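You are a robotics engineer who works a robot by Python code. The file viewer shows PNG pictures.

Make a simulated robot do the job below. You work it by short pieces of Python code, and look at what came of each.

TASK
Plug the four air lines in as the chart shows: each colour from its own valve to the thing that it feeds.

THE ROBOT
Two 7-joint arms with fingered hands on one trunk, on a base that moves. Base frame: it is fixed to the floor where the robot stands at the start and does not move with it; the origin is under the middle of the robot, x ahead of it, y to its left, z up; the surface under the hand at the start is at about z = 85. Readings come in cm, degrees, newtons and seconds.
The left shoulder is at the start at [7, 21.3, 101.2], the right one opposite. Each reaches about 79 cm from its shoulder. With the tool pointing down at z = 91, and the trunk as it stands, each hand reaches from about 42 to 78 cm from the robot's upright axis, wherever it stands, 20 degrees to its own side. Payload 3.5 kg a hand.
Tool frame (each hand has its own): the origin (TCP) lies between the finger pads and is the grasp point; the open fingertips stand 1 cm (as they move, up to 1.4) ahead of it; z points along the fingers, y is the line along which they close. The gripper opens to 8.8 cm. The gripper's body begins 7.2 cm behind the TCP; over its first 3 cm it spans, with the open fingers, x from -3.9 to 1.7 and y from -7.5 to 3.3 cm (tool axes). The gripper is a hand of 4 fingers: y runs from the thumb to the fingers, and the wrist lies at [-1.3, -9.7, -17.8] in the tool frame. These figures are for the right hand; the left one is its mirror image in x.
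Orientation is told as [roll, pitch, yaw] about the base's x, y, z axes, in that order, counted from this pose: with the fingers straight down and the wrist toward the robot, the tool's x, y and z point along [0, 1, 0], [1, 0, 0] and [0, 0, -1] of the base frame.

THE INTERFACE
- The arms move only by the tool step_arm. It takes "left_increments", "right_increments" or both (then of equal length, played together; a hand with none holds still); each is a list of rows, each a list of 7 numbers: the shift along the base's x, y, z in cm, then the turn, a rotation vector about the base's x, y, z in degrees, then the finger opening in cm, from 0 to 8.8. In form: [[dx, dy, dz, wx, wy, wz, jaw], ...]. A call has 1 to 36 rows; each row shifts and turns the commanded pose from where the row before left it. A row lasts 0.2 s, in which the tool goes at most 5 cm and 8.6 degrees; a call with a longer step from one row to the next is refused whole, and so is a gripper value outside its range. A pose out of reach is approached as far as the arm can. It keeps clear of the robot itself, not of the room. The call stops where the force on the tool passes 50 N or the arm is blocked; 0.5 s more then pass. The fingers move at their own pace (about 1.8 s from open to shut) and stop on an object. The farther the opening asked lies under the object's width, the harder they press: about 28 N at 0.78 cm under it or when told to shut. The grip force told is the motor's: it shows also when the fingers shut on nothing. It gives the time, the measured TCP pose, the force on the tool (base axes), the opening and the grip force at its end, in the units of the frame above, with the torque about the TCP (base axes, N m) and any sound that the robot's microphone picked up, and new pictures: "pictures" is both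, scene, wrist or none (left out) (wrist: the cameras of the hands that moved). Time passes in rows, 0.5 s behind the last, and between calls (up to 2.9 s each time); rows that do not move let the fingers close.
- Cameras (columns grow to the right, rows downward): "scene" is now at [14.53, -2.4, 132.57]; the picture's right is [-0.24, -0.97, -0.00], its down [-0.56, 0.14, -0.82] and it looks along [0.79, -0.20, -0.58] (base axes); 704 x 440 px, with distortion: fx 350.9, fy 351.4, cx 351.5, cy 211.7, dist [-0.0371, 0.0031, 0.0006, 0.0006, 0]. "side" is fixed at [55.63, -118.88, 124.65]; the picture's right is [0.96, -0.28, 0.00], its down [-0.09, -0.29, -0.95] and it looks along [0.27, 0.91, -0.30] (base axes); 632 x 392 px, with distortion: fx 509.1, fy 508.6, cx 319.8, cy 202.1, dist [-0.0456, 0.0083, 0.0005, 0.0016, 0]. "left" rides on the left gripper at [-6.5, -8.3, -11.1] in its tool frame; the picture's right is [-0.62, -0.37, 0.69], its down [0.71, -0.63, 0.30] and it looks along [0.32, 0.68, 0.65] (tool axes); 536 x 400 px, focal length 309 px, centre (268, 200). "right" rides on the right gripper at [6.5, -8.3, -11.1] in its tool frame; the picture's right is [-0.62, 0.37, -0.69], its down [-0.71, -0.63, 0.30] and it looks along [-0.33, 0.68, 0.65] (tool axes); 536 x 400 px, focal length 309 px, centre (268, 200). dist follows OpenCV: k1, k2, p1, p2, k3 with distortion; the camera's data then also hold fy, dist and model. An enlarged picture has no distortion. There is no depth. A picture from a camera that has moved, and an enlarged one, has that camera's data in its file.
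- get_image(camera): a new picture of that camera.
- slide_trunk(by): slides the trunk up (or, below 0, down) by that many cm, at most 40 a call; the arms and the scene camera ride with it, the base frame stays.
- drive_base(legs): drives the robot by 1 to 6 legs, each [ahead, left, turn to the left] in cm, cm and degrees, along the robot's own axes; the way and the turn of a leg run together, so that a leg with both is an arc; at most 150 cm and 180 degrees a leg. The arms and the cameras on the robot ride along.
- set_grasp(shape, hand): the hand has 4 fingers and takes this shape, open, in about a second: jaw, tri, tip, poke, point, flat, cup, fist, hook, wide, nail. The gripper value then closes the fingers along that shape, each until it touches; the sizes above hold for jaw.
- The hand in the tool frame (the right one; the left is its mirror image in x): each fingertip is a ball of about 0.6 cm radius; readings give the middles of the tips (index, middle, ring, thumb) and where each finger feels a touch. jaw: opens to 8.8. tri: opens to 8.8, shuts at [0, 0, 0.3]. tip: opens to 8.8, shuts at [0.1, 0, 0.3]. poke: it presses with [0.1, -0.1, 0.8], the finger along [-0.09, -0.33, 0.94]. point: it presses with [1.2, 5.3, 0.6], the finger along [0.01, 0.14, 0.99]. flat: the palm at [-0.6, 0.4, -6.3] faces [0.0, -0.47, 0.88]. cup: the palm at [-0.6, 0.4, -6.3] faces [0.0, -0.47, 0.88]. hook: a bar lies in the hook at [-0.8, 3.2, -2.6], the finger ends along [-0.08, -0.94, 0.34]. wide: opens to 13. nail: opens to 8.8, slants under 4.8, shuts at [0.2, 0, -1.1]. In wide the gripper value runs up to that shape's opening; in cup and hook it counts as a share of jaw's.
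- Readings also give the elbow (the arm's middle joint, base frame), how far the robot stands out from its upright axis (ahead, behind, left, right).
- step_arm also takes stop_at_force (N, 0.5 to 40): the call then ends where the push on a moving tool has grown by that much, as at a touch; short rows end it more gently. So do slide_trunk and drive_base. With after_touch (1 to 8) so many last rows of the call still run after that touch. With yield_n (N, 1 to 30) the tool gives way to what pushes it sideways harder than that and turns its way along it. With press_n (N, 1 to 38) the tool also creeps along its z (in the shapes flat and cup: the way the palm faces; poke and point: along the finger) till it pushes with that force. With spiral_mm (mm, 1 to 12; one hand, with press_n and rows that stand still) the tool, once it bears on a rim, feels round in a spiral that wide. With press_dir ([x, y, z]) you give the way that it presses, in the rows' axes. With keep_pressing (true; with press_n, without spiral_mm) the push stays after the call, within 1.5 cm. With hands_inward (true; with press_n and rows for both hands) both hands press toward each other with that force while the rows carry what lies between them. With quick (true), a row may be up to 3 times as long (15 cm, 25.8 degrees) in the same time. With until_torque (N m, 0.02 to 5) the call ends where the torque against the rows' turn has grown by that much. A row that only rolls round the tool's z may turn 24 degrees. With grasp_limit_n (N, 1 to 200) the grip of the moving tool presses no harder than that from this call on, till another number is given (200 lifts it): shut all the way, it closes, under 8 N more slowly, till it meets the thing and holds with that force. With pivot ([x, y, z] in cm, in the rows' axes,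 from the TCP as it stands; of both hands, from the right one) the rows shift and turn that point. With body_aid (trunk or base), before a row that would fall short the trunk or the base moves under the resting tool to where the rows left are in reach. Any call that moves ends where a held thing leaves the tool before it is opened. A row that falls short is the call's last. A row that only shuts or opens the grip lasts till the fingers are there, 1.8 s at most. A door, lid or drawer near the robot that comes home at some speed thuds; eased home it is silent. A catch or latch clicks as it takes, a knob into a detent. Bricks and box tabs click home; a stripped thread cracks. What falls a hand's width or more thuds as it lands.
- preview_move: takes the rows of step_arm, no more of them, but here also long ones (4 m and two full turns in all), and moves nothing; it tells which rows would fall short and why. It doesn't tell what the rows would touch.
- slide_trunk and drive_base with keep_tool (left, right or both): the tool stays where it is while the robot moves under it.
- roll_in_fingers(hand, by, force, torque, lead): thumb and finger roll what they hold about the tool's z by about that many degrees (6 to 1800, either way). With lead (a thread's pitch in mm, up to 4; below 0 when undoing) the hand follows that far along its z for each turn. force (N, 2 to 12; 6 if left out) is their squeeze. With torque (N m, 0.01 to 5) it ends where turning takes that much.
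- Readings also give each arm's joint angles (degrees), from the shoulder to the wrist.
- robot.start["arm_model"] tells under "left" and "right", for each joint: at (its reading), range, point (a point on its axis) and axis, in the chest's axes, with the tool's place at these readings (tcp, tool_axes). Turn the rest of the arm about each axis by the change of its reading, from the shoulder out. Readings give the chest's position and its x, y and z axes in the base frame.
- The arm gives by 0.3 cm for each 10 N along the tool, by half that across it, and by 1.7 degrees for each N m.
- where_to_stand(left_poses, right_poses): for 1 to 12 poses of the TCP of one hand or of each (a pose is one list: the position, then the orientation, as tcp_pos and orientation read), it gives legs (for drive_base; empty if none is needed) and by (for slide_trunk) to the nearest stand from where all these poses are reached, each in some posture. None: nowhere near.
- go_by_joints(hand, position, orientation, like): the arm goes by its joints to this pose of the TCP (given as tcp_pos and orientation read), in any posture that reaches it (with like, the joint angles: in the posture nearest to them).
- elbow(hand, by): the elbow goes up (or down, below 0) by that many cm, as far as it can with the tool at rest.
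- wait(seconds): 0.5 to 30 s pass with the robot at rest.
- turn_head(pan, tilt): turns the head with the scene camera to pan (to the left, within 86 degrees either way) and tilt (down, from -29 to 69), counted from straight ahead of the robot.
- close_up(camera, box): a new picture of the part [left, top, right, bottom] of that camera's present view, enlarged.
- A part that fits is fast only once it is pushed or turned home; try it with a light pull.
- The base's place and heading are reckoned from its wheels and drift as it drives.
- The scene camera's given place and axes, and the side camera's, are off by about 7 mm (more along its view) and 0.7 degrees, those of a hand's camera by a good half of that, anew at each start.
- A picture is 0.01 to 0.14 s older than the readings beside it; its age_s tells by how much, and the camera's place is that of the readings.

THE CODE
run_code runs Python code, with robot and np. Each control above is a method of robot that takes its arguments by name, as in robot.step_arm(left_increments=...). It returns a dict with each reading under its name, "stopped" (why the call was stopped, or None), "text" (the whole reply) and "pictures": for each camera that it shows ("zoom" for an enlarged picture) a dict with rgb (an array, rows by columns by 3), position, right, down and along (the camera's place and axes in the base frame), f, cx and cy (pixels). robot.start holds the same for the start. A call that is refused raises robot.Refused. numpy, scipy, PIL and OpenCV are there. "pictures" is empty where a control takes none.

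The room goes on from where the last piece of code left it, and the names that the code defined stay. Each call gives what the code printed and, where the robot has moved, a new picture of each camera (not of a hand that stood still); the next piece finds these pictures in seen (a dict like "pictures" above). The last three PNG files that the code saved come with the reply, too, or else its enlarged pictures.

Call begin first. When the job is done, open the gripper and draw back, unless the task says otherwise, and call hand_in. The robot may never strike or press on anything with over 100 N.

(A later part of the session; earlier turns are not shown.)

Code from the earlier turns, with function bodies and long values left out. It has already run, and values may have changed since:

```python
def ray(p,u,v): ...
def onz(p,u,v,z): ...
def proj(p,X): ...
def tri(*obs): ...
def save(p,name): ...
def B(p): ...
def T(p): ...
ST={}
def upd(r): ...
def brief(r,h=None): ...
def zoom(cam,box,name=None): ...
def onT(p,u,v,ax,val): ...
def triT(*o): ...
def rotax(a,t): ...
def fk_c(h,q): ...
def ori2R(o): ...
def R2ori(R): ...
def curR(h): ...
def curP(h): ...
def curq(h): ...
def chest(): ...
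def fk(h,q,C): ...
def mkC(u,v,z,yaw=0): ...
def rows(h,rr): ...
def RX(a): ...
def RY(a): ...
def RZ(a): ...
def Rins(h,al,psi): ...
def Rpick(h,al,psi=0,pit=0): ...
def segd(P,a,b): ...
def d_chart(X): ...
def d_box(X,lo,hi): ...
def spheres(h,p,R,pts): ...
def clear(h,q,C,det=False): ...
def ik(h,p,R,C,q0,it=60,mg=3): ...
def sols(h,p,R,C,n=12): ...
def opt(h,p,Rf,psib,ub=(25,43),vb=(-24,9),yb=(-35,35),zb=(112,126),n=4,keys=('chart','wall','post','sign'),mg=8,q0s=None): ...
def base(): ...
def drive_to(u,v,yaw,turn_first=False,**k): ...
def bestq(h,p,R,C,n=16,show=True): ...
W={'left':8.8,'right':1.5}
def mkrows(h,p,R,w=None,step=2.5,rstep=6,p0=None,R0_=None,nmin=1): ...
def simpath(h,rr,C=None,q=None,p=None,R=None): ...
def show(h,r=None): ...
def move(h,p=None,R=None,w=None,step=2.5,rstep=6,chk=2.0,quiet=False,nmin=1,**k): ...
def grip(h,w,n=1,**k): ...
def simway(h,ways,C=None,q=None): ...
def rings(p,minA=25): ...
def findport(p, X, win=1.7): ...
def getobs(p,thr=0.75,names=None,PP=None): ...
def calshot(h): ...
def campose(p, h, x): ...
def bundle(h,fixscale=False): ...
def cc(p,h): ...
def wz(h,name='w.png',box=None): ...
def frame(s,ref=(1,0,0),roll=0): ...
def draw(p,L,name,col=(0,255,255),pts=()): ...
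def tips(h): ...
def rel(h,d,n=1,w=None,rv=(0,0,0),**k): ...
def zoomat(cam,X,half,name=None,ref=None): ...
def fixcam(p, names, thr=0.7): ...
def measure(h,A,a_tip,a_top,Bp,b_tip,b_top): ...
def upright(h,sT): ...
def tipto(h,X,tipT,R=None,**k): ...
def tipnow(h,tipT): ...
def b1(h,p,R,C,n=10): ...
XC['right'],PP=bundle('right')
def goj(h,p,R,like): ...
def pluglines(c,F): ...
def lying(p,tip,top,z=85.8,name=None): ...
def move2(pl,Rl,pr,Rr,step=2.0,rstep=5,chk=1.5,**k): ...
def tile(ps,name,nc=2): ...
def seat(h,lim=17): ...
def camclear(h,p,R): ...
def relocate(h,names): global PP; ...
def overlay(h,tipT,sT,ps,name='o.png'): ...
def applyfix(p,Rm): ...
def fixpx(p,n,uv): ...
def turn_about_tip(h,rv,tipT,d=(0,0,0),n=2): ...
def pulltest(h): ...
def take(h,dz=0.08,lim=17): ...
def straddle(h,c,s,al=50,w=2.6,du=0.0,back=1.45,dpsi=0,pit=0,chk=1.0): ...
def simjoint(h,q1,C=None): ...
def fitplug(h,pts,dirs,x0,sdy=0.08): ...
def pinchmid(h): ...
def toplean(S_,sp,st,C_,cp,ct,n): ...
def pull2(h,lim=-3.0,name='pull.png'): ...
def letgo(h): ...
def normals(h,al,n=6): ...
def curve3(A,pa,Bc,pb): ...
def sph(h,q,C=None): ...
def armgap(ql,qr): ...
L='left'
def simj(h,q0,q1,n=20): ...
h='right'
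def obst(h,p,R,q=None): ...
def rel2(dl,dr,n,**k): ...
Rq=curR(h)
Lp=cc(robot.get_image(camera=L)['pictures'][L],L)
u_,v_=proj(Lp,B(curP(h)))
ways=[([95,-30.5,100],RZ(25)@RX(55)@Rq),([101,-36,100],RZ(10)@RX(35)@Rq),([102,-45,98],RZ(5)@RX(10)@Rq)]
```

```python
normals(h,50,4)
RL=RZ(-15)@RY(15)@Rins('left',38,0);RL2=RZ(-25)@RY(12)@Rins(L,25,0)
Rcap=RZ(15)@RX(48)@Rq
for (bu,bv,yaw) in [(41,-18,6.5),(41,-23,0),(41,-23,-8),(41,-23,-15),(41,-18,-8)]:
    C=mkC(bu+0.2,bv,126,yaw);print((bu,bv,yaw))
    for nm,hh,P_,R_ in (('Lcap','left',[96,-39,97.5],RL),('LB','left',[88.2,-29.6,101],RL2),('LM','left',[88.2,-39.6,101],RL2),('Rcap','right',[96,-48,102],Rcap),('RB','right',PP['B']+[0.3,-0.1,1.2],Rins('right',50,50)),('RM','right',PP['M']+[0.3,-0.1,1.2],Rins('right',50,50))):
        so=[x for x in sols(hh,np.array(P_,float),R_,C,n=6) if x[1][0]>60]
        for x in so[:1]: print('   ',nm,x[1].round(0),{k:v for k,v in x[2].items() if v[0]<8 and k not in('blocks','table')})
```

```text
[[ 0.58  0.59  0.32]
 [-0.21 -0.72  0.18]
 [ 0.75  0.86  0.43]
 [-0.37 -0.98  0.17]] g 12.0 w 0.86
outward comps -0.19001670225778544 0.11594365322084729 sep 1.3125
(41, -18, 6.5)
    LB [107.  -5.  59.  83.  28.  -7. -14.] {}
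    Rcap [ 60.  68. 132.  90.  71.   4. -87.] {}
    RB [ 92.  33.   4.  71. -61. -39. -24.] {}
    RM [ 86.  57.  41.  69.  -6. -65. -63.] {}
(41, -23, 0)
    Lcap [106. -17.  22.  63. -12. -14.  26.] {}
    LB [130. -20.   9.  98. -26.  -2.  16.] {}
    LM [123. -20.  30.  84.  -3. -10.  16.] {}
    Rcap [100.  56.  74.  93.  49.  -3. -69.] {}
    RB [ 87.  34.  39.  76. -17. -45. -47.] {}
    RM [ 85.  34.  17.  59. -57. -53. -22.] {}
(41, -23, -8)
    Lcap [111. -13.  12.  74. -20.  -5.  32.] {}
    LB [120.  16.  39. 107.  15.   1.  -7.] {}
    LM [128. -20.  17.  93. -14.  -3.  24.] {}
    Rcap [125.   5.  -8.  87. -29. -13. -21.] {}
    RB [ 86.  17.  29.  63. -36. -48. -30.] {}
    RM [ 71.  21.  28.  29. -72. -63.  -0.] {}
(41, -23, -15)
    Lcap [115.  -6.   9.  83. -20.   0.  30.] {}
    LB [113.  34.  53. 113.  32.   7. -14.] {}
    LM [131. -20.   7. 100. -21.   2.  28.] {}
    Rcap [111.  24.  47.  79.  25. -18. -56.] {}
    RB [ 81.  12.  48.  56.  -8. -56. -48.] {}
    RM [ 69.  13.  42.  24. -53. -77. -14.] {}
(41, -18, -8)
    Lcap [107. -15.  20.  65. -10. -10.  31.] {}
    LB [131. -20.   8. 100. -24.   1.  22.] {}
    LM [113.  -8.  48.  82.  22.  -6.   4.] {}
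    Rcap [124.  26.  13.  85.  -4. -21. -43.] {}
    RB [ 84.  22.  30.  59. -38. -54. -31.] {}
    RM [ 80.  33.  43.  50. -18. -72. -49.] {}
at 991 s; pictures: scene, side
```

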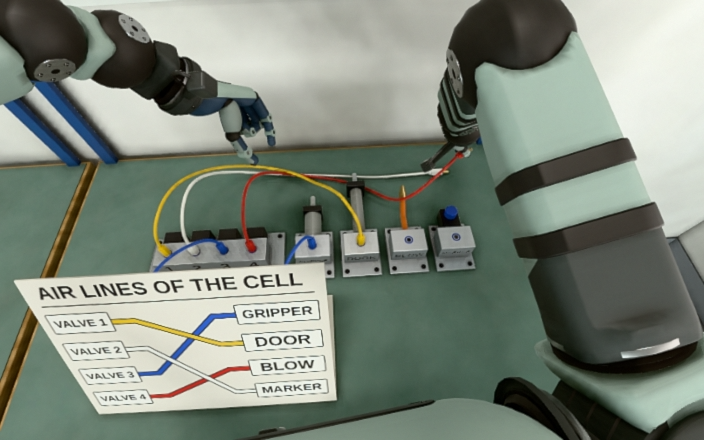

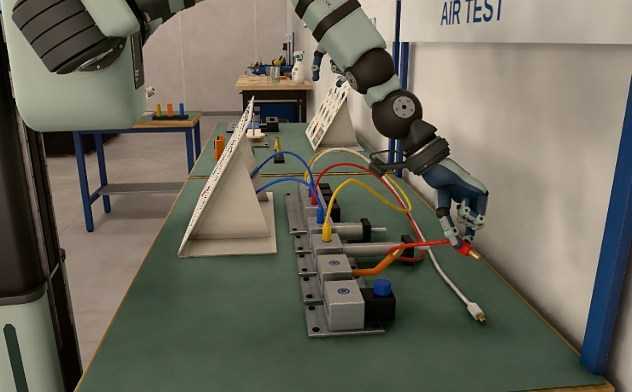

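```python
r=drive_to(41,-23,-5,keep_tool='both');show(h,r);show(L)
r=robot.turn_head(pan=-8,tilt=58);upd(r)
Rcap=RZ(15)@RX(48)@Rq
simway(h,[([100,-47,101],RZ(8)@RX(30)@Rq),([97,-48,103],Rcap)])
```

```text
drive None [ 40.52 -23.2   -1.7 ]
right p [102.15 -45.12  98.06] F [ 0.66 -0.29  0.1 ] M [0.   0.03 0.01] w 0.63 g 11.7 q [117. -20.  -7.  83.  13.  -5.  -6.] {'wall': 9.7}
  > right_touch: [[0.41, 0.57, 0.43], -, -, [-0.3, -0.69, 0.17]]
  > cut short: leg 2
left p [ 87.73  -7.91 117.93] F [ 0.51 -0.01 -0.4 ] M [0.01 0.   0.03] w 3.51 g 0.1 q [141.  50.  49. 109.  42. -30. -34.] {}
[100. -47. 101.] e 0 [125.  -3.  -7.  91.  -8.  -3. -15.] {'wall': (10.0, 18)}
[ 97. -48. 103.] e 0 [128.  13.  -9.  91. -26. -12. -25.] {}
at 995 s; pictures: scene, side
```

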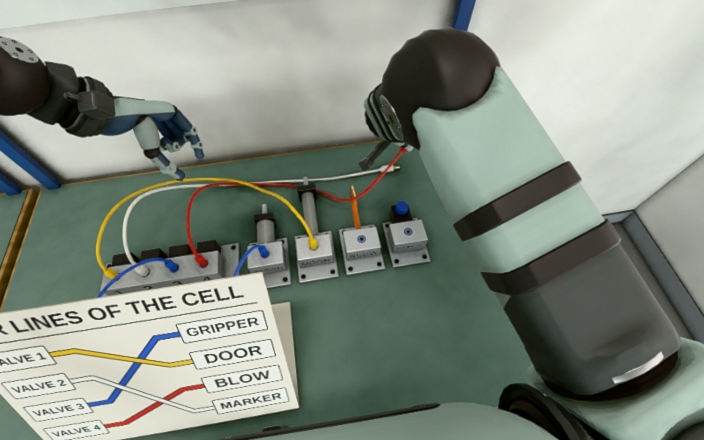

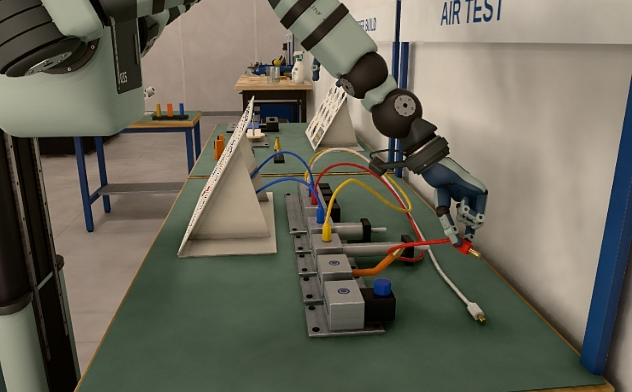

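```python
r=grip(h,0,1,grasp_limit_n=18);show(h,r);print(ST[h+'_fingertips'])
for p_,R_ in [([100,-47,101],RZ(8)@RX(30)@Rq),([97,-48,103],Rcap)]:
    r=move(h,p_,R_,step=1.2,rstep=4,stop_at_force=5)
    if r['stopped']: break
print(ST[h+'_fingertips'])
Wp=wz(h,'w.png');S_=zoomat('side',[96,-38,96],9,'s.png');Cz=zoomat('scene',[96,-37,96],11,'c.png')
```

```text
right p [101.95 -45.35  98.13] F [ 0.33  0.46 -1.1 ] M [-0.01 -0.    0.  ] w 0.82 g 8.8 q [117. -20.  -8.  83.  13.  -4.  -6.] {'wall': 9.8}
  > left_mean force: [-0.14, 0.27, 0.05]
  > right_mean force: [-0.17, 0.34, -0.22]
  > right_touch: [[0.02, 0.48, 0.38], -, -, [-0.5, -0.83, 0.2]]
  > right joints allow a turn about the tool's z of: [0.0, -80.0]
[[0.08, 0.78, 0.32], [-0.69, -0.17, -4.89], [-2.14, -0.34, -5.6], [-0.72, -1.3, 0.19]]
right p [100.11 -47.1  100.86] F [ 0.36  0.87 -0.7 ] M [0.01 0.01 0.  ] w 0.86 g 7.8 q [126.  -1.  -4.  91.  -5.  -3. -18.] {'wall': 11.5}
  > right_touch: [[-0.14, 0.49, 0.37], -, -, [-0.53, -0.96, 0.22]]
  > right joints allow a turn about the tool's z of: [100.0, -80.0]
right p [ 97.12 -48.   103.25] F [-0.08 -0.72 -1.2 ] M [-0.01 -0.02  0.  ] w 0.89 g 7.9 q [129.  15.  -6.  92. -22. -13. -27.] {}
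  > right_touch: [[-0.03, 0.47, 0.27], -, -, [-0.6, -0.91, 0.19]]
  > right joints allow a turn about the tool's z of: [150.0, -70.0]
[[0.24, 0.73, 0.26], [-0.69, -0.17, -4.89], [-2.14, -0.34, -5.6], [-0.82, -1.17, 0.17]]
at 1001 s; pictures: scene, right, side, w.png, s.png, c.png
```

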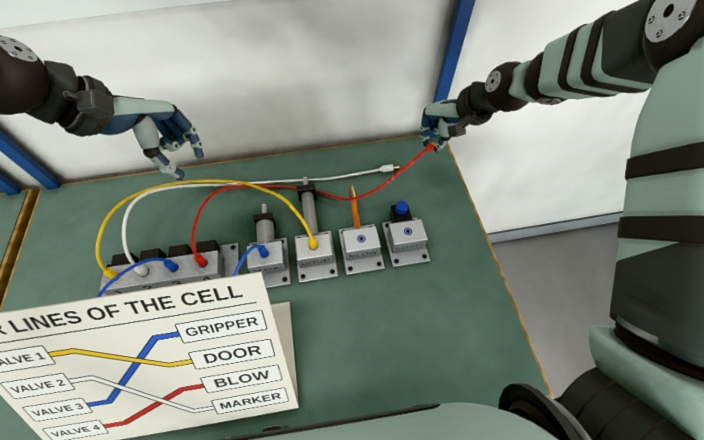

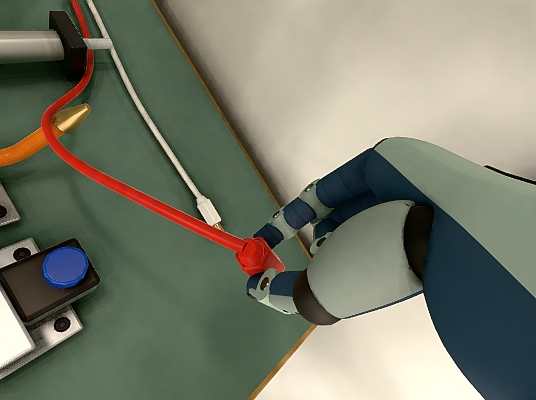

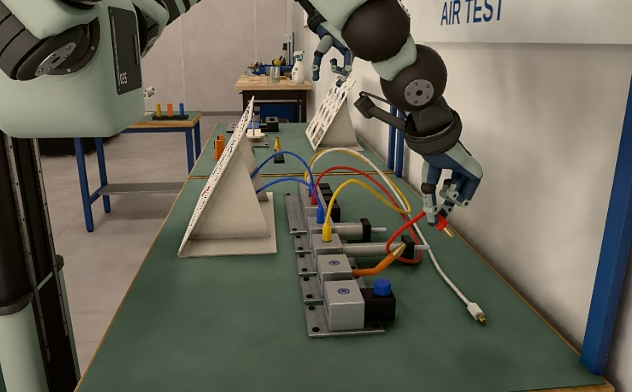

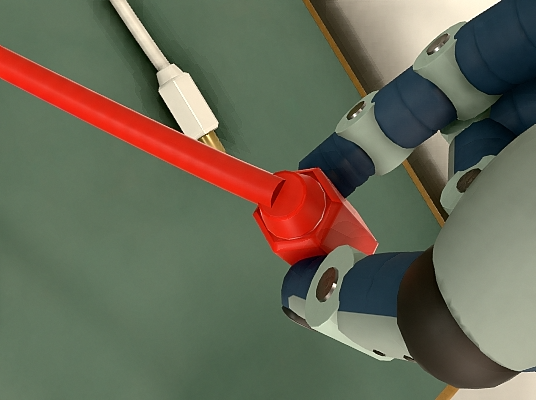

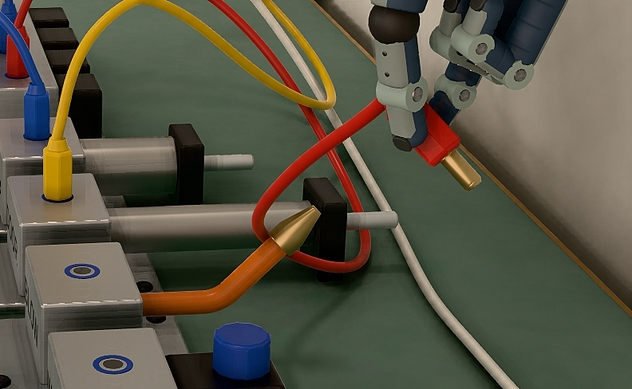

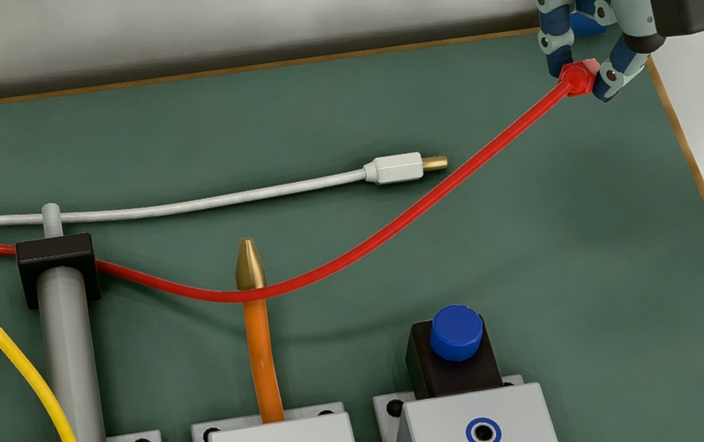

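```python
PPold={k:v.copy() for k,v in PP.items()}
Sf=fixpx(S_,'B',(82,271))
Cfull=robot.get_image(camera='scene')['pictures']['scene'];Cb=zoomat('scene',PP['B'],6,'cb.png',ref=Cfull)
fB=findport(Cb,PP['B']);print(fB)
Cf=applyfix(Cz,fixpx(Cb,'B',fB[1])['fix'])
HR=curve3(Cf,[(570,84),(520,123),(470,166),(420,207),(370,245),(320,274),(270,292)],Sf,[(400,92),(375,108),(340,133),(305,161),(278,188),(262,212),(260,228),(275,245)])
sl=np.r_[0,np.cumsum(np.linalg.norm(np.diff(HR,axis=0),axis=1))];print(sl)
Hc=np.array([np.interp(9.5,sl,HR[:,i]) for i in range(3)]);dH=HR[4]-HR[2];dH/=np.linalg.norm(dH);print(Hc,dH)
for RL in (RZ(-15)@RY(15)@Rins('left',38,0),RY(15)@Rins('left',38,0),RZ(10)@RY(20)@Rins('left',40,0)):
    print('y.d',RL[:,1]@dH,'z.d',RL[:,2]@dH)
    q=simway(L,[([90,-20,114],RL),(Hc-5.5*RL[:,2],RL),(Hc+2*RL[:,2],RL)]);print(armgap(q,curq(h)),obst(L,Hc+2*RL[:,2],RL,q))
```

```text
(array([ 86.26, -32.07,  90.1 ]), array([345.92, 210.71]), 0.929312527179718)
(570, 84) [ 96.22 -47.   103.77] 0.0
(520, 123) [ 95.67 -44.76 102.11] 0.0
(470, 166) [ 95.02 -42.45 100.22] 0.01
(420, 207) [ 94.48 -40.1   98.25] 0.01
(370, 245) [ 94.11 -37.71  96.16] 0.0
(320, 274) [ 94.15 -35.31  94.19] 0.01
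(270, 292) [ 94.68 -32.89  92.39] 0.0
[ 0.    2.85  5.9   9.02 12.21 15.31 18.37]
[ 94.42 -39.74  97.93] [-0.15  0.75 -0.64]
y.d -0.15657650736494497 z.d 0.13467013979622902
[ 90. -20. 114.] e 0 [124.  38.  57. 107.  30. -15.  -7.] {}
[ 96.38 -36.76 102.12] e 0 [100.   3.  58.  70.  23. -12.  -6.] {'chart': (11.3, 3)}
[ 93.71 -40.82  96.41] e 0 [93. -3. 57. 66. 20. -5. -5.] {'chart': (7.9, 7), 'table': (11.8, 21), 'blocks': (7.0, 21)}
(5.0, (np.int64(15), np.int64(15))) {'e': 0, 'nozzle': (5.5, 18), 'knob': (6.8, 21), 'cyl': (13.6, 14), 'blk': (9.4, 21), 'table': (11.8, 21)}
y.d 0.026464591315946646 z.d 0.057137337927199564
[ 90. -20. 114.] e 0 [126.  38.  58. 115.  35.  -2.   9.] {}
[ 95.54 -36.35 102.12] e 0 [103.   4.  58.  82.  27.   4.  11.] {'chart': (11.6, 9)}
[ 94.01 -40.97  96.41] e 0 [95. -5. 56. 73. 25.  8. 11.] {'chart': (7.7, 7), 'table': (11.8, 21), 'blocks': (6.8, 21)}
(3.8, (np.int64(15), np.int64(15))) {'e': 0, 'nozzle': (5.3, 18), 'knob': (6.7, 21), 'cyl': (13.9, 14), 'blk': (9.1, 21), 'table': (11.8, 21)}
y.d 0.2085008507977179 z.d -0.025036188130512334
[ 90. -20. 114.] e 0 [127.  37.  58. 117.  38.   0.  23.] {}
[ 95.23 -36.   101.89] e 0 [104.   4.  58.  84.  30.   8.  25.] {'chart': (11.2, 9)}
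[ 94.13 -41.09  96.49] e 0 [96. -6. 57. 73. 29. 10. 25.] {'chart': (7.7, 7), 'table': (11.6, 20), 'blocks': (6.6, 21)}
(3.5, (np.int64(15), np.int64(15))) {'e': 0, 'nozzle': (4.9, 18), 'knob': (6.5, 21), 'cyl': (13.6, 18), 'blk': (8.7, 21), 'table': (11.6, 20)}
at 1001 s; pictures: cb.png
```

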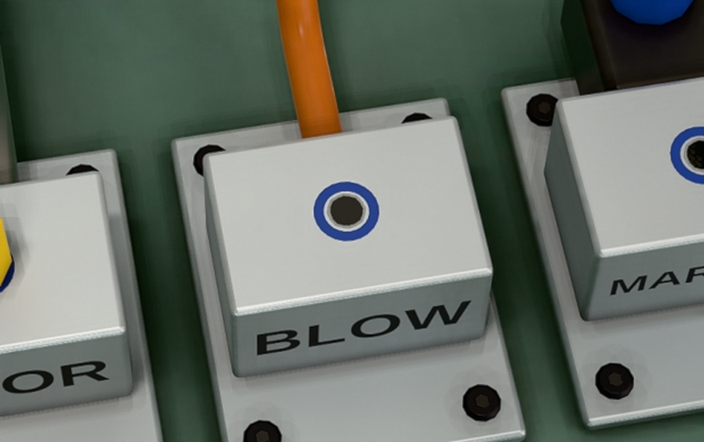

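```python
RL=RZ(-15)@RY(18)@Rins('left',44,0)
q=curq(L)
for d_ in (16,12,8,5.5,2,-2):
    q,e=ik(L,Hc-d_*RL[:,2],RL,chest(),q);print(d_,e,armgap(q,curq(h)),q.round(0))
move(L,[92,-22,114],RL,stop_at_force=6,quiet=True)
move(L,Hc-5.5*RL[:,2],RL,w=3.8,step=2,stop_at_force=4);show(h)
relocate(L,['B','M'])
Lp=cc(robot.get_image(camera=L)['pictures'][L],L);save(Lp,'l.png')
S_=zoomat('side',Hc+[0,0,2],7,'s.png');Cz=zoomat('scene',Hc+[0,0,2],8,'c.png')
print(proj(Lp,B(Hc)),proj(S_,B(Hc)),proj(Cz,B(Hc)),tips(L),PP['B']-PPold['B'])
```

```text
16 0 (17.2, (np.int64(20), np.int64(20))) [105.  12.  59.  65.  23. -27.  -7.]
12 0 (14.1, (np.int64(20), np.int64(20))) [102.  11.  60.  68.  22. -22.  -6.]
8 0 (11.5, (np.int64(20), np.int64(20))) [ 99.   8.  60.  69.  21. -17.  -5.]
5.5 0 (10.2, (np.int64(15), np.int64(15))) [ 97.   6.  60.  69.  20. -15.  -5.]
2 0 (7.9, (np.int64(15), np.int64(15))) [ 94.   3.  60.  68.  19. -11.  -4.]
-2 0 (6.0, (np.int64(15), np.int64(15))) [90. -1. 59. 65. 18. -8. -4.]
left p [ 96.78 -36.37 101.3 ] F [-0.7  -0.63  0.8 ] M [ 0.   -0.02  0.  ] w 3.77 g 0.1 q [ 98.   6.  58.  69.  18. -15.  -3.] {'chart': 10.3}
  > right_touch: [[-0.06, 0.56, 0.23], -, -, [-0.6, -0.82, 0.22]]
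  > left joints allow a turn about the tool's z of: [70.0, -50.0]
right p [ 97.19 -48.18 103.05] F [-0.82  0.06 -0.7 ] M [0.02 0.01 0.04] w 0.89 g 8.0 q [130.  15.  -6.  92. -22. -13. -27.] {}
[351.97 281.69] [313.79 247.11] [347.74 254.31] [array([ 98.94, -37.12, 100.39]), array([ 94.42, -35.81, 101.97])] [0. 0. 0.]
at 1015 s; pictures: scene, left, side, l.png, s.png, c.png
```

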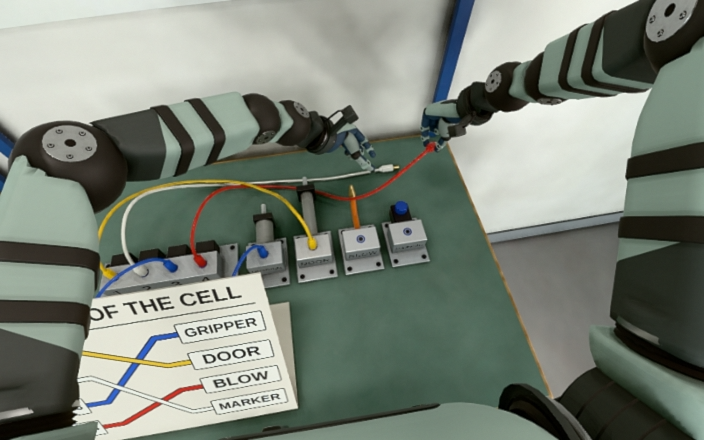

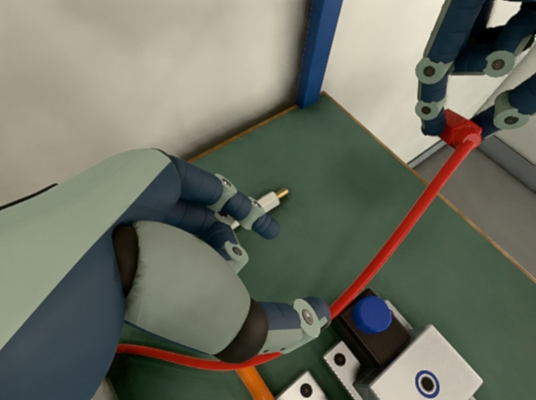

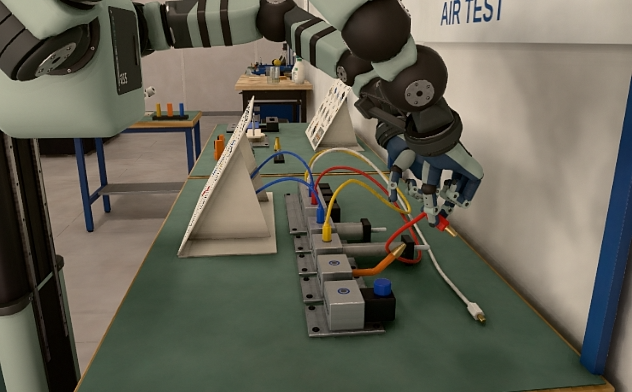

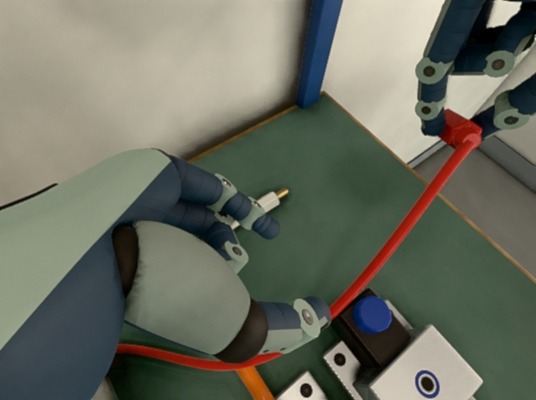

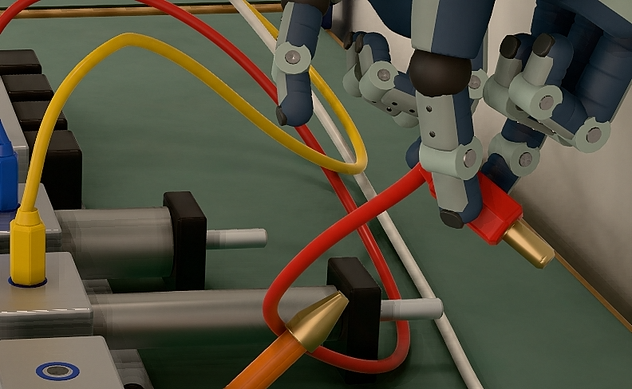

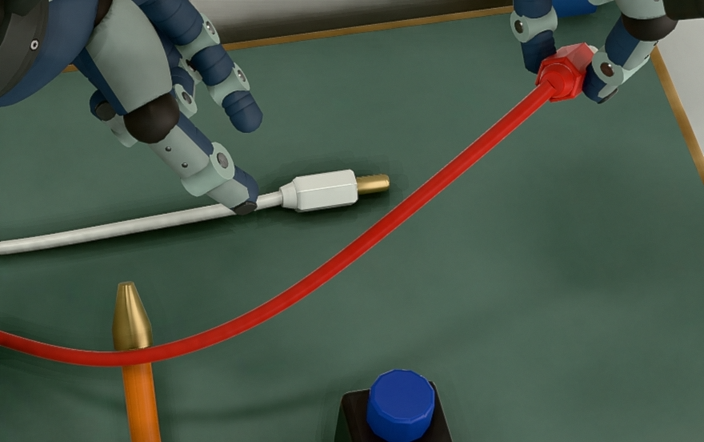

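```python
Hc2=Hc+[-0.25,0,-0.1]
move(L,Hc2+2.0*RL[:,2],RL,step=1.0,stop_at_force=4)
S0=zoomat('side',Hc2,4.5,'s0.png')
r=grip(L,0.05,4,grasp_limit_n=5);show(L,r);show('right')
S_=zoomat('side',Hc2,4.5,'s.png');Cz=zoomat('scene',Hc2,5,'c.png')
```

```text
left p [ 93.38 -41.09  96.59] F [-0.59 -0.71 -0.2 ] M [-0.03 -0.01 -0.01] w 3.77 g 0.1 q [90. -0. 59. 67. 18. -7. -5.] {'chart': 7.3, 'table': 11.6, 'blocks': 6.5}
  > right_touch: [[-0.04, 0.45, 0.27], -, -, [-0.67, -0.73, 0.15]]
  > left joints allow a turn about the tool's z of: [60.0, -40.0]
left p [ 93.38 -41.08  96.61] F [ 0.03  0.41 -0.3 ] M [0.   0.   0.02] w 0.0 g 5.4 q [90. -0. 59. 67. 18. -7. -5.] {'chart': 7.3, 'table': 11.7, 'blocks': 6.6}
  > left_mean force: [0.1, 0.06, -0.02]
  > right_mean force: [0.03, 0.16, -0.25]
  > right_touch: [[-0.03, 0.44, 0.26], -, -, [-0.6, -0.82, 0.26]]
  > left joints allow a turn about the tool's z of: [70.0, -40.0]
right p [ 97.14 -48.15 103.01] F [-0.03 -0.41 -0.4 ] M [-0.03  0.    0.03] w 0.89 g 8.0 q [129.  16.  -6.  92. -22. -12. -28.] {}
at 1021 s; pictures: scene, left, side, s0.png, s.png, c.png
```

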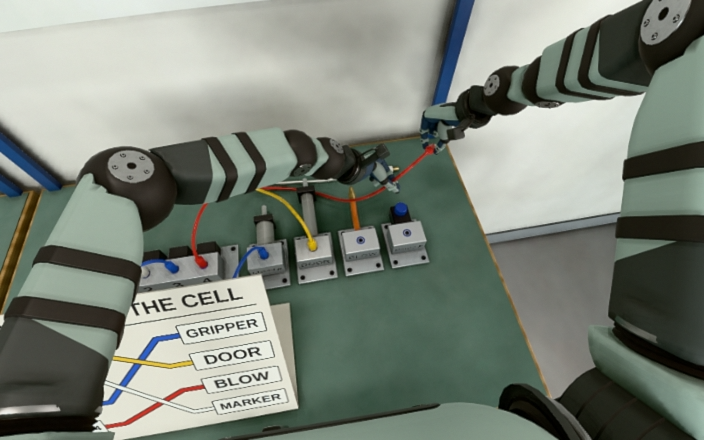

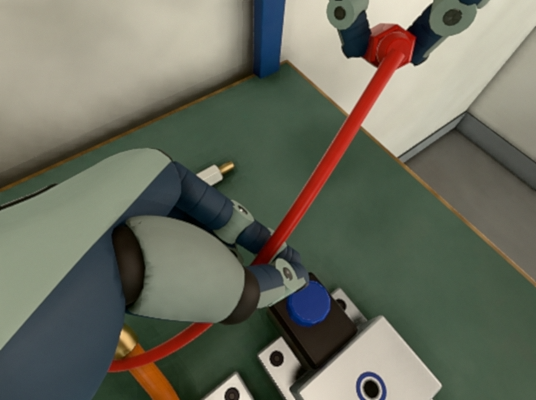

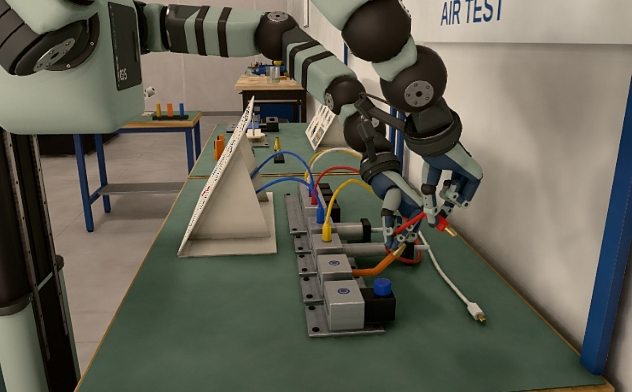

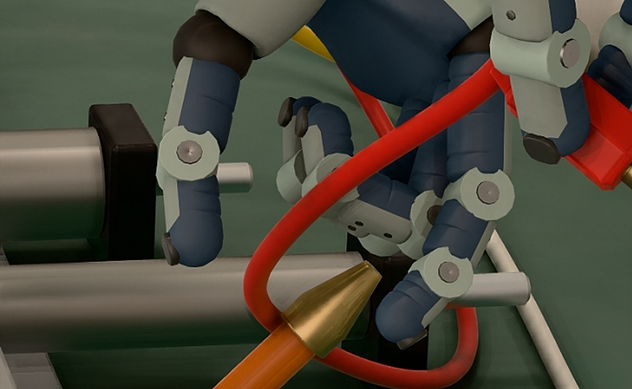

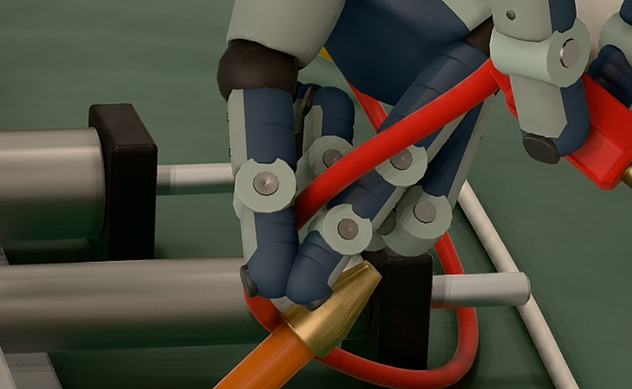

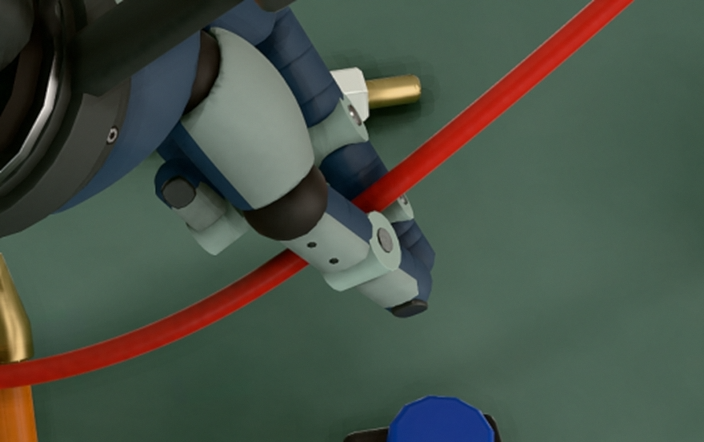

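```python
W[L]=0.05
RL1=RZ(-20)@RY(15)@Rins(L,38,0);RL2=RZ(-25)@RY(12)@Rins(L,30,0)
Rr1=RZ(30)@RX(65)@Rq;Rr2=RZ(45)@RX(82)@Rq
st=[([93,-38.5,102],RL1,[94.5,-46.5,101],Rr1),([91.5,-36,106.5],RL2,[91,-42,99],Rr2)]
ql,qr=curq(L),curq(h)
for a,Ra,b,Rb_ in st:
    ql=ik(L,np.array(a,float),Ra,chest(),ql)[0];qr=ik(h,np.array(b,float),Rb_,chest(),qr)[0];print(ql.round(0),qr.round(0),armgap(ql,qr),obst(h,b,Rb_,qr),np.linalg.norm(np.array(a)-2*Ra[:,2]-b))
for a,Ra,b,Rb_ in st:
    r=move2(a,Ra,b,Rb_,step=0.8,rstep=3,stop_at_force=3.5)
    if r['stopped']: break
print(ST[h+'_fingertips'])
Wp=wz(h,'w.png');S_=zoomat('side',[91,-39,100],8,'s.png');Cz=zoomat('scene',[91,-38,100],9,'c.png')
```

```text
[100.   3.  59.  75.  22. -10.  -8.] [116.  26.   0.  77. -37. -33. -32.] (5.7, (np.int64(20), np.int64(20))) {'e': 0, 'nozzle': (15.5, 20), 'knob': (12.3, 20), 'cyl': (24.6, 20), 'blk': (14.8, 21), 'table': (17.4, 21)} 9.389471283987074
[111.   6.  58.  84.  26. -11. -11.] [ 96.  30.  19.  59. -47. -57. -25.] (6.0, (np.int64(20), np.int64(18))) {'e': 0, 'nozzle': (10.9, 20), 'knob': (7.9, 21), 'cyl': (19.8, 20), 'blk': (10.7, 21), 'table': (14.4, 21)} 11.476559525346353
left p [ 93.1  -38.57 102.  ] F [0.46 0.28 0.  ] M [-0.01  0.01  0.01] w 0.0 g 4.8 q [101.   3.  58.  76.  21.  -9.  -7.] {'chart': 11.7}
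right p [ 94.49 -46.19 101.17] F [ 0.61 -0.6  -0.5 ] M [0.01 0.   0.02] w 0.88 g 8.5 q [117.  26.  -1.  80. -37. -31. -33.] {}
  > right_touch: [[0.04, 0.47, 0.35], -, -, [-0.75, -0.82, 0.32]]
  > left joints allow a turn about the tool's z of: [80.0, -50.0]
  > right joints allow a turn about the tool's z of: [170.0, -40.0]
left p [ 91.76 -36.67 105.29] F [ 0.07 -2.73 -2.4 ] M [ 0.02 -0.03 -0.04] w 0.0 g 5.0 q [109.   5.  57.  84.  24. -10. -10.] {}
right p [ 91.58 -42.95  99.64] F [0.01 2.84 2.9 ] M [-0.03  0.   -0.04] w 0.67 g 17.8 q [103.  29.  12.  66. -45. -50. -28.] {'blocks': 10.1}
  STOPPED stopped in row 8 (right hand): the force on the tool changed by as much as was asked; the commanded pose now lies on the row's line, as far along as the tool got
  > right_touch: [[0.03, 0.56, 0.32], -, -, [-1.03, -0.56, 0.05]]
  > left joints allow a turn about the tool's z of: [90.0, -50.0]
  > right joints allow a turn about the tool's z of: [170.0, -20.0]
  > stopped in row 8 (right hand): the force on the tool changed by as much as was asked; the commanded pose now lies on the row's line, as far along as the tool got
[[0.24, 0.73, 0.26], [-0.69, -0.17, -4.89], [-2.14, -0.34, -5.6], [-1.22, -0.79, 0.08]]
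at 1028 s; pictures: scene, right, left, side, w.png, s.png, c.png
```

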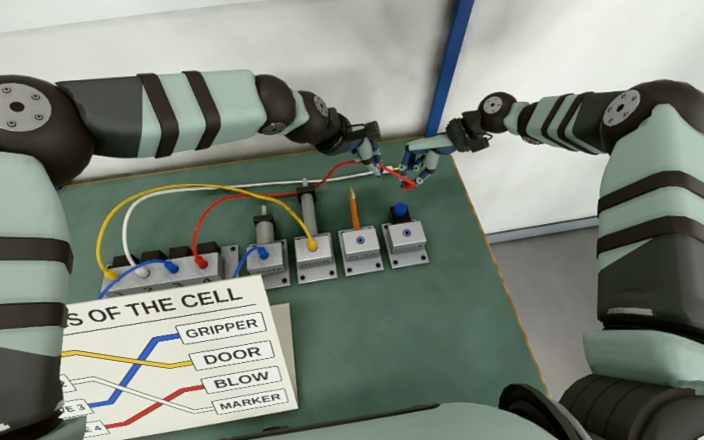

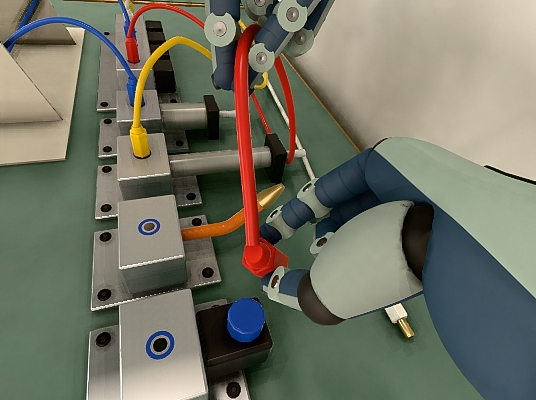

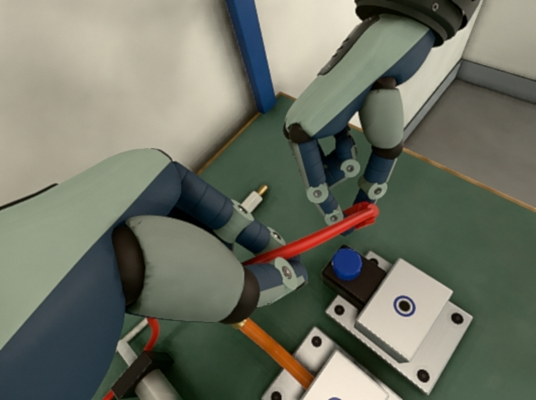

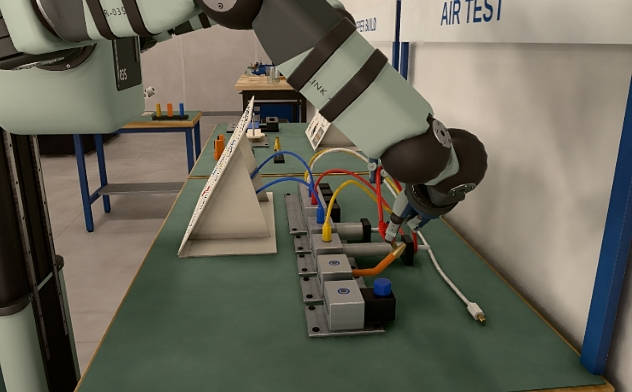

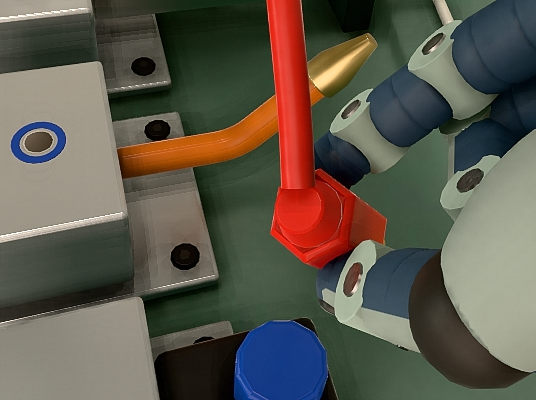

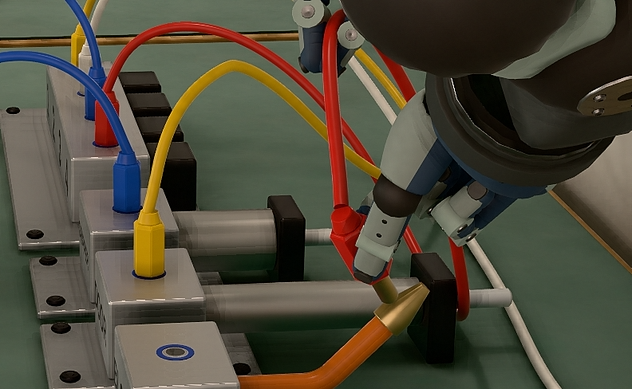

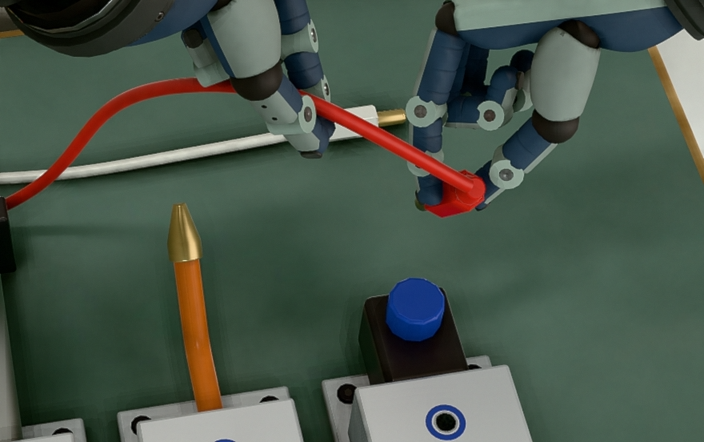

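```python
rel(L,[-0.2,-0.9,-0.6],n=3)
for w in (1.0,1.6,2.4,4.0): r=grip(h,w,2,grasp_limit_n=17)
show(h,r);show(L)
rel(h,-3.0*curR(h)[:,2]+[0,-1,0],n=5,stop_at_force=4)
r=robot.wait(seconds=2);upd(r)
Wp=wz(h,'w.png',[100,60,380,340]);S_=zoomat('side',[91,-41,100],8,'s.png');Cz=zoomat('scene',[91,-41,100],8,'c.png')
```

```text
left p [ 91.68 -37.45 104.62] F [-0.01  1.22 -0.3 ] M [-0.01 -0.    0.01] w 0.0 g 5.0 q [108.   3.  57.  82.  24. -10. -10.] {}
  > right_touch: [[-0.07, 0.43, 0.32], -, -, [-0.68, -0.92, 0.27]]
  > left joints allow a turn about the tool's z of: [90.0, -50.0]
right p [ 91.61 -43.06  99.49] F [0.19 0.64 0.2 ] M [0.   0.   0.02] w 3.93 g 0.0 q [103.  30.  12.  66. -45. -50. -28.] {'blocks': 10.0}
  > left_mean force: [0.02, -0.31, -0.57]
  > right_mean force: [-0.03, 0.17, -0.15]
  > right joints allow a turn about the tool's z of: [150.0, -20.0]
left p [ 91.67 -37.47 104.59] F [-0.25  0.26  0.4 ] M [-0.    0.02  0.01] w 0.0 g 5.0 q [108.   3.  57.  82.  24. -10. -10.] {}
right p [ 93.22 -45.07 101.96] F [-0.66 -0.32 -0.1 ] M [ 0.03  0.02 -0.01] w 3.93 g 0.0 q [102.  32.  17.  59. -45. -58. -25.] {}
  > right joints allow a turn about the tool's z of: [160.0, -20.0]
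at 1038 s; pictures: scene, right, left, side, w.png, s.png, c.png
```

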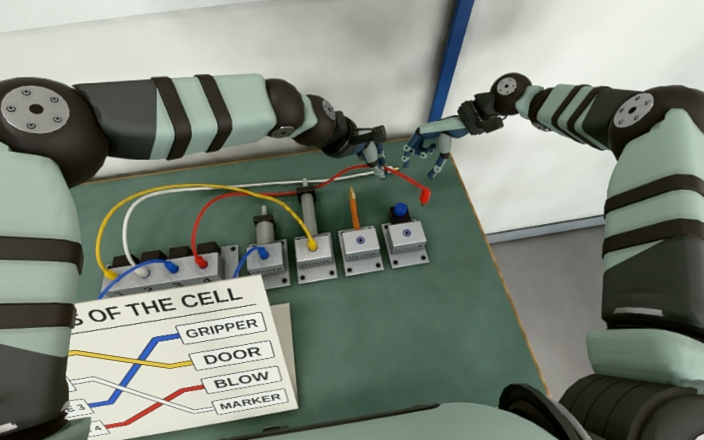

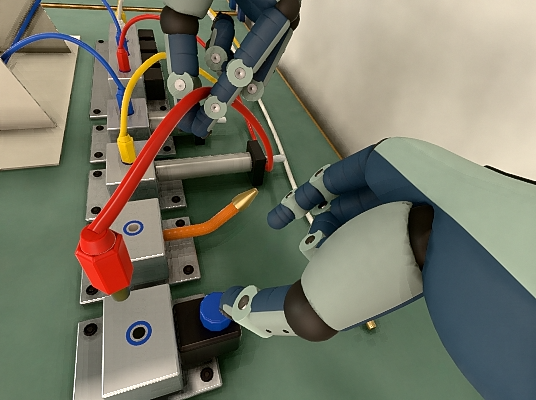

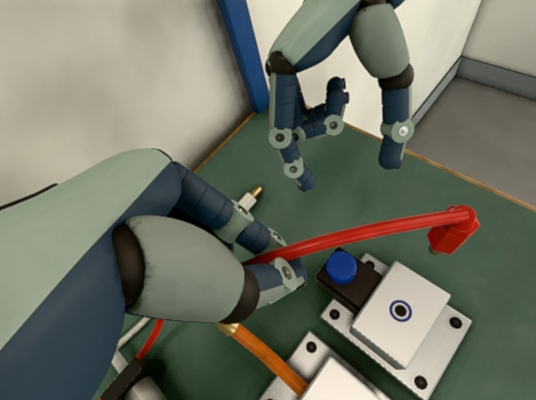

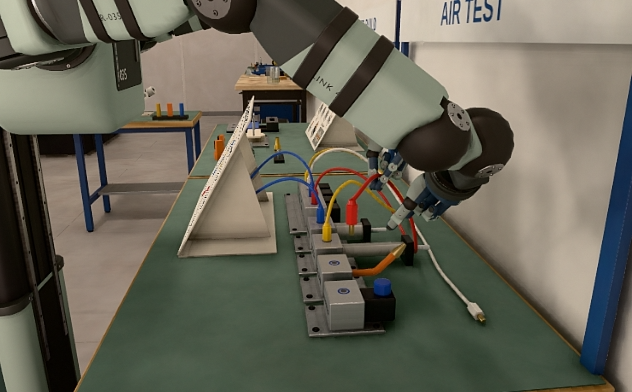

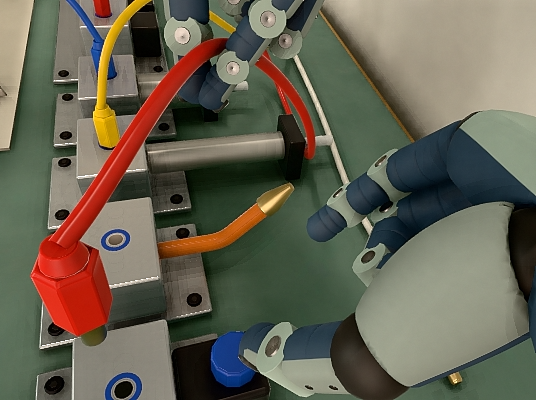

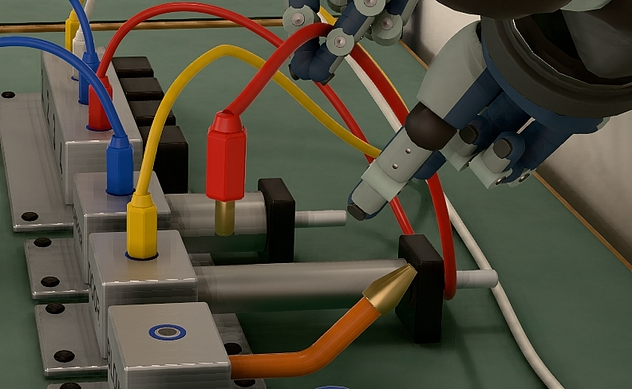

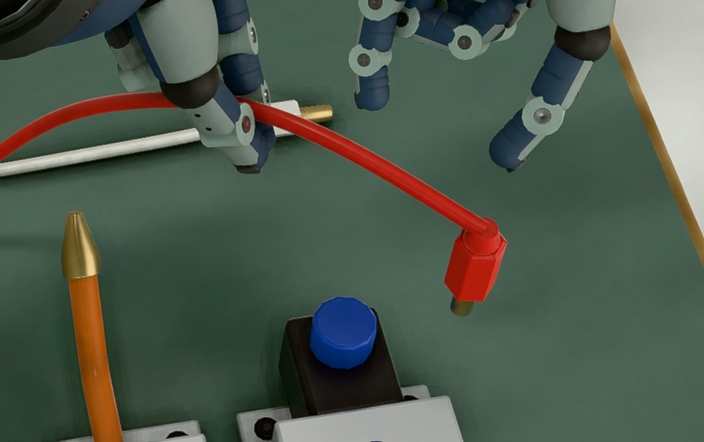

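```python
relocate(h,['B','M'])
Sf=fixpx(S_,'B',(167,332))
Cfull=robot.get_image(camera='scene')['pictures']['scene'];Cb=zoomat('scene',PP['B'],6,None,ref=Cfull);fB=findport(Cb,PP['B']);cfix=fixpx(Cb,'B',fB[1])['fix']
Cf=applyfix(Cz,cfix)
t,e1=triT((Sf,224,233),(Cf,461,308));u,e2=triT((Sf,228,114),(Cf,483,228));print(t,e1,u,e2,proj(Wp,B(t)),proj(Wp,B(u)))
Xd=(t+u)/2
C1=zoomat('scene',Xd,3,'c1.png');r=robot.wait(seconds=0.7);upd(r);C2=zoomat('scene',Xd,3,'c2.png')
```

```text
B [ 85.89 -32.54  90.1 ] 0.81
   M [ 85.84 -42.42  90.1 ] 0.94
shift [0.01 0.02 0.  ]
[ 86.48 -44.3   99.68] [0.08, 0.08] [ 86.56 -44.18 104.5 ] [0.07, 0.07] [ 98.12 334.94] [ 61.84 245.33]
at 1039 s; pictures: scene, side, c1.png, c2.png
```

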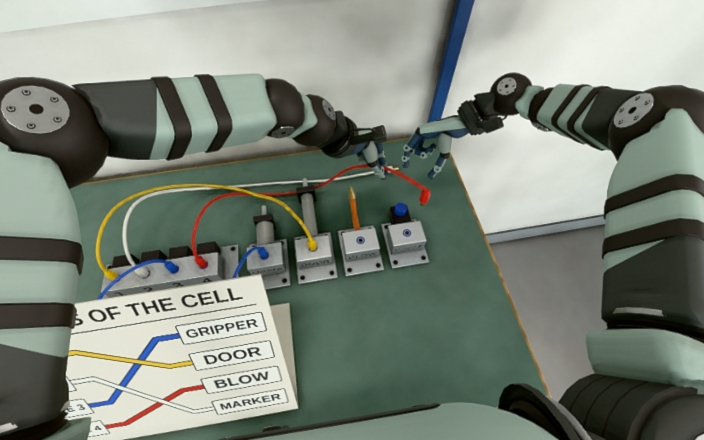

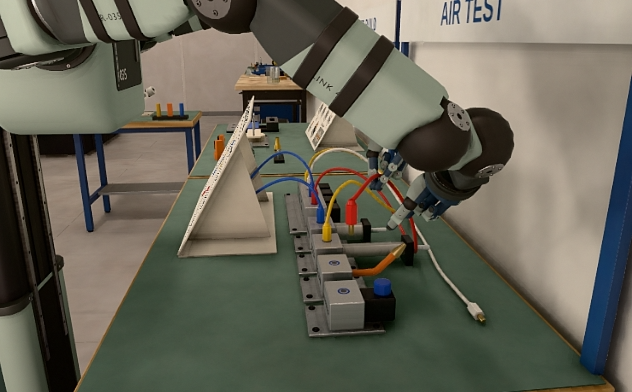

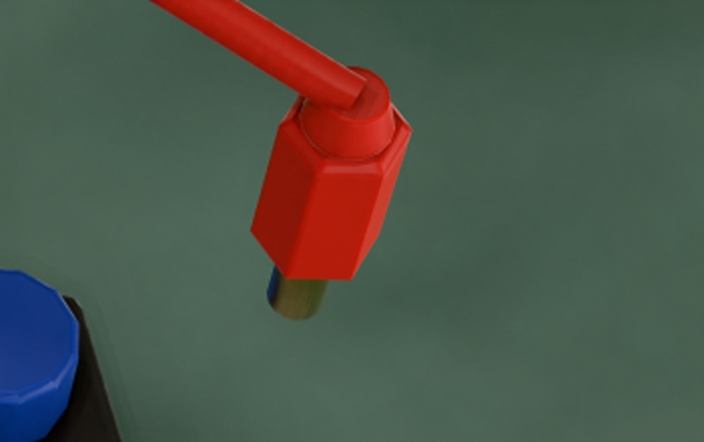

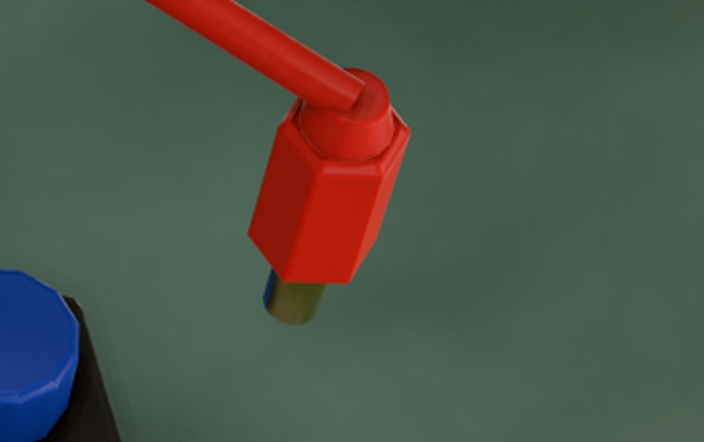

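```python
Rn=Rins(h,50,50);pm=np.array([0.05,-0.08,0.3]);gd=np.array([86.48,-44.25,102.55]);tg=gd-Rn@pm
q=simway(h,[(tg-3.2*Rn[:,2]+[0,0,-1.5],Rn),(tg,Rn)]);print(armgap(curq(L),q))
move(h,tg-3.2*Rn[:,2]+[0,0,-1.5],Rn,w=2.8,step=1.0,rstep=3,stop_at_force=4)
move(h,tg,Rn,step=0.6,stop_at_force=4)
e=tg-curP(h);print(e)
if np.linalg.norm(e)>0.15: rel(h,e*0.8,n=2)
Wp=wz(h,'w.png');S_=zoomat('side',gd,3.5,'s.png');Cz=zoomat('scene',gd,3.5,'c.png');print(tips(h))
```

```text
[ 88.61 -45.93 103.26] e 0 [100.  39.  23.  64. -48. -66. -20.] {}
[ 86.73 -44.36 102.7 ] e 0 [105.  38.  15.  72. -49. -59. -23.] {}
(5.9, (np.int64(20), np.int64(20)))
right p [ 88.48 -46.04 103.24] F [0.26 0.25 0.  ] M [-0.02  0.01  0.  ] w 2.81 g 0.0 q [102.  40.  20.  66. -48. -64. -21.] {}
  > right joints allow a turn about the tool's z of: [170.0, -20.0]
right p [ 86.81 -44.4  102.76] F [ 0.46  0.28 -0.9 ] M [ 0.   -0.01  0.04] w 2.81 g 0.1 q [106.  38.  14.  73. -48. -58. -24.] {}
  > right joints allow a turn about the tool's z of: [170.0, -20.0]
[-0.07  0.04 -0.06]
[array([ 87.89, -42.75, 102.55]), array([ 85.34, -45.96, 102.61])]
at 1045 s; pictures: scene, right, side, w.png, s.png, c.png
```

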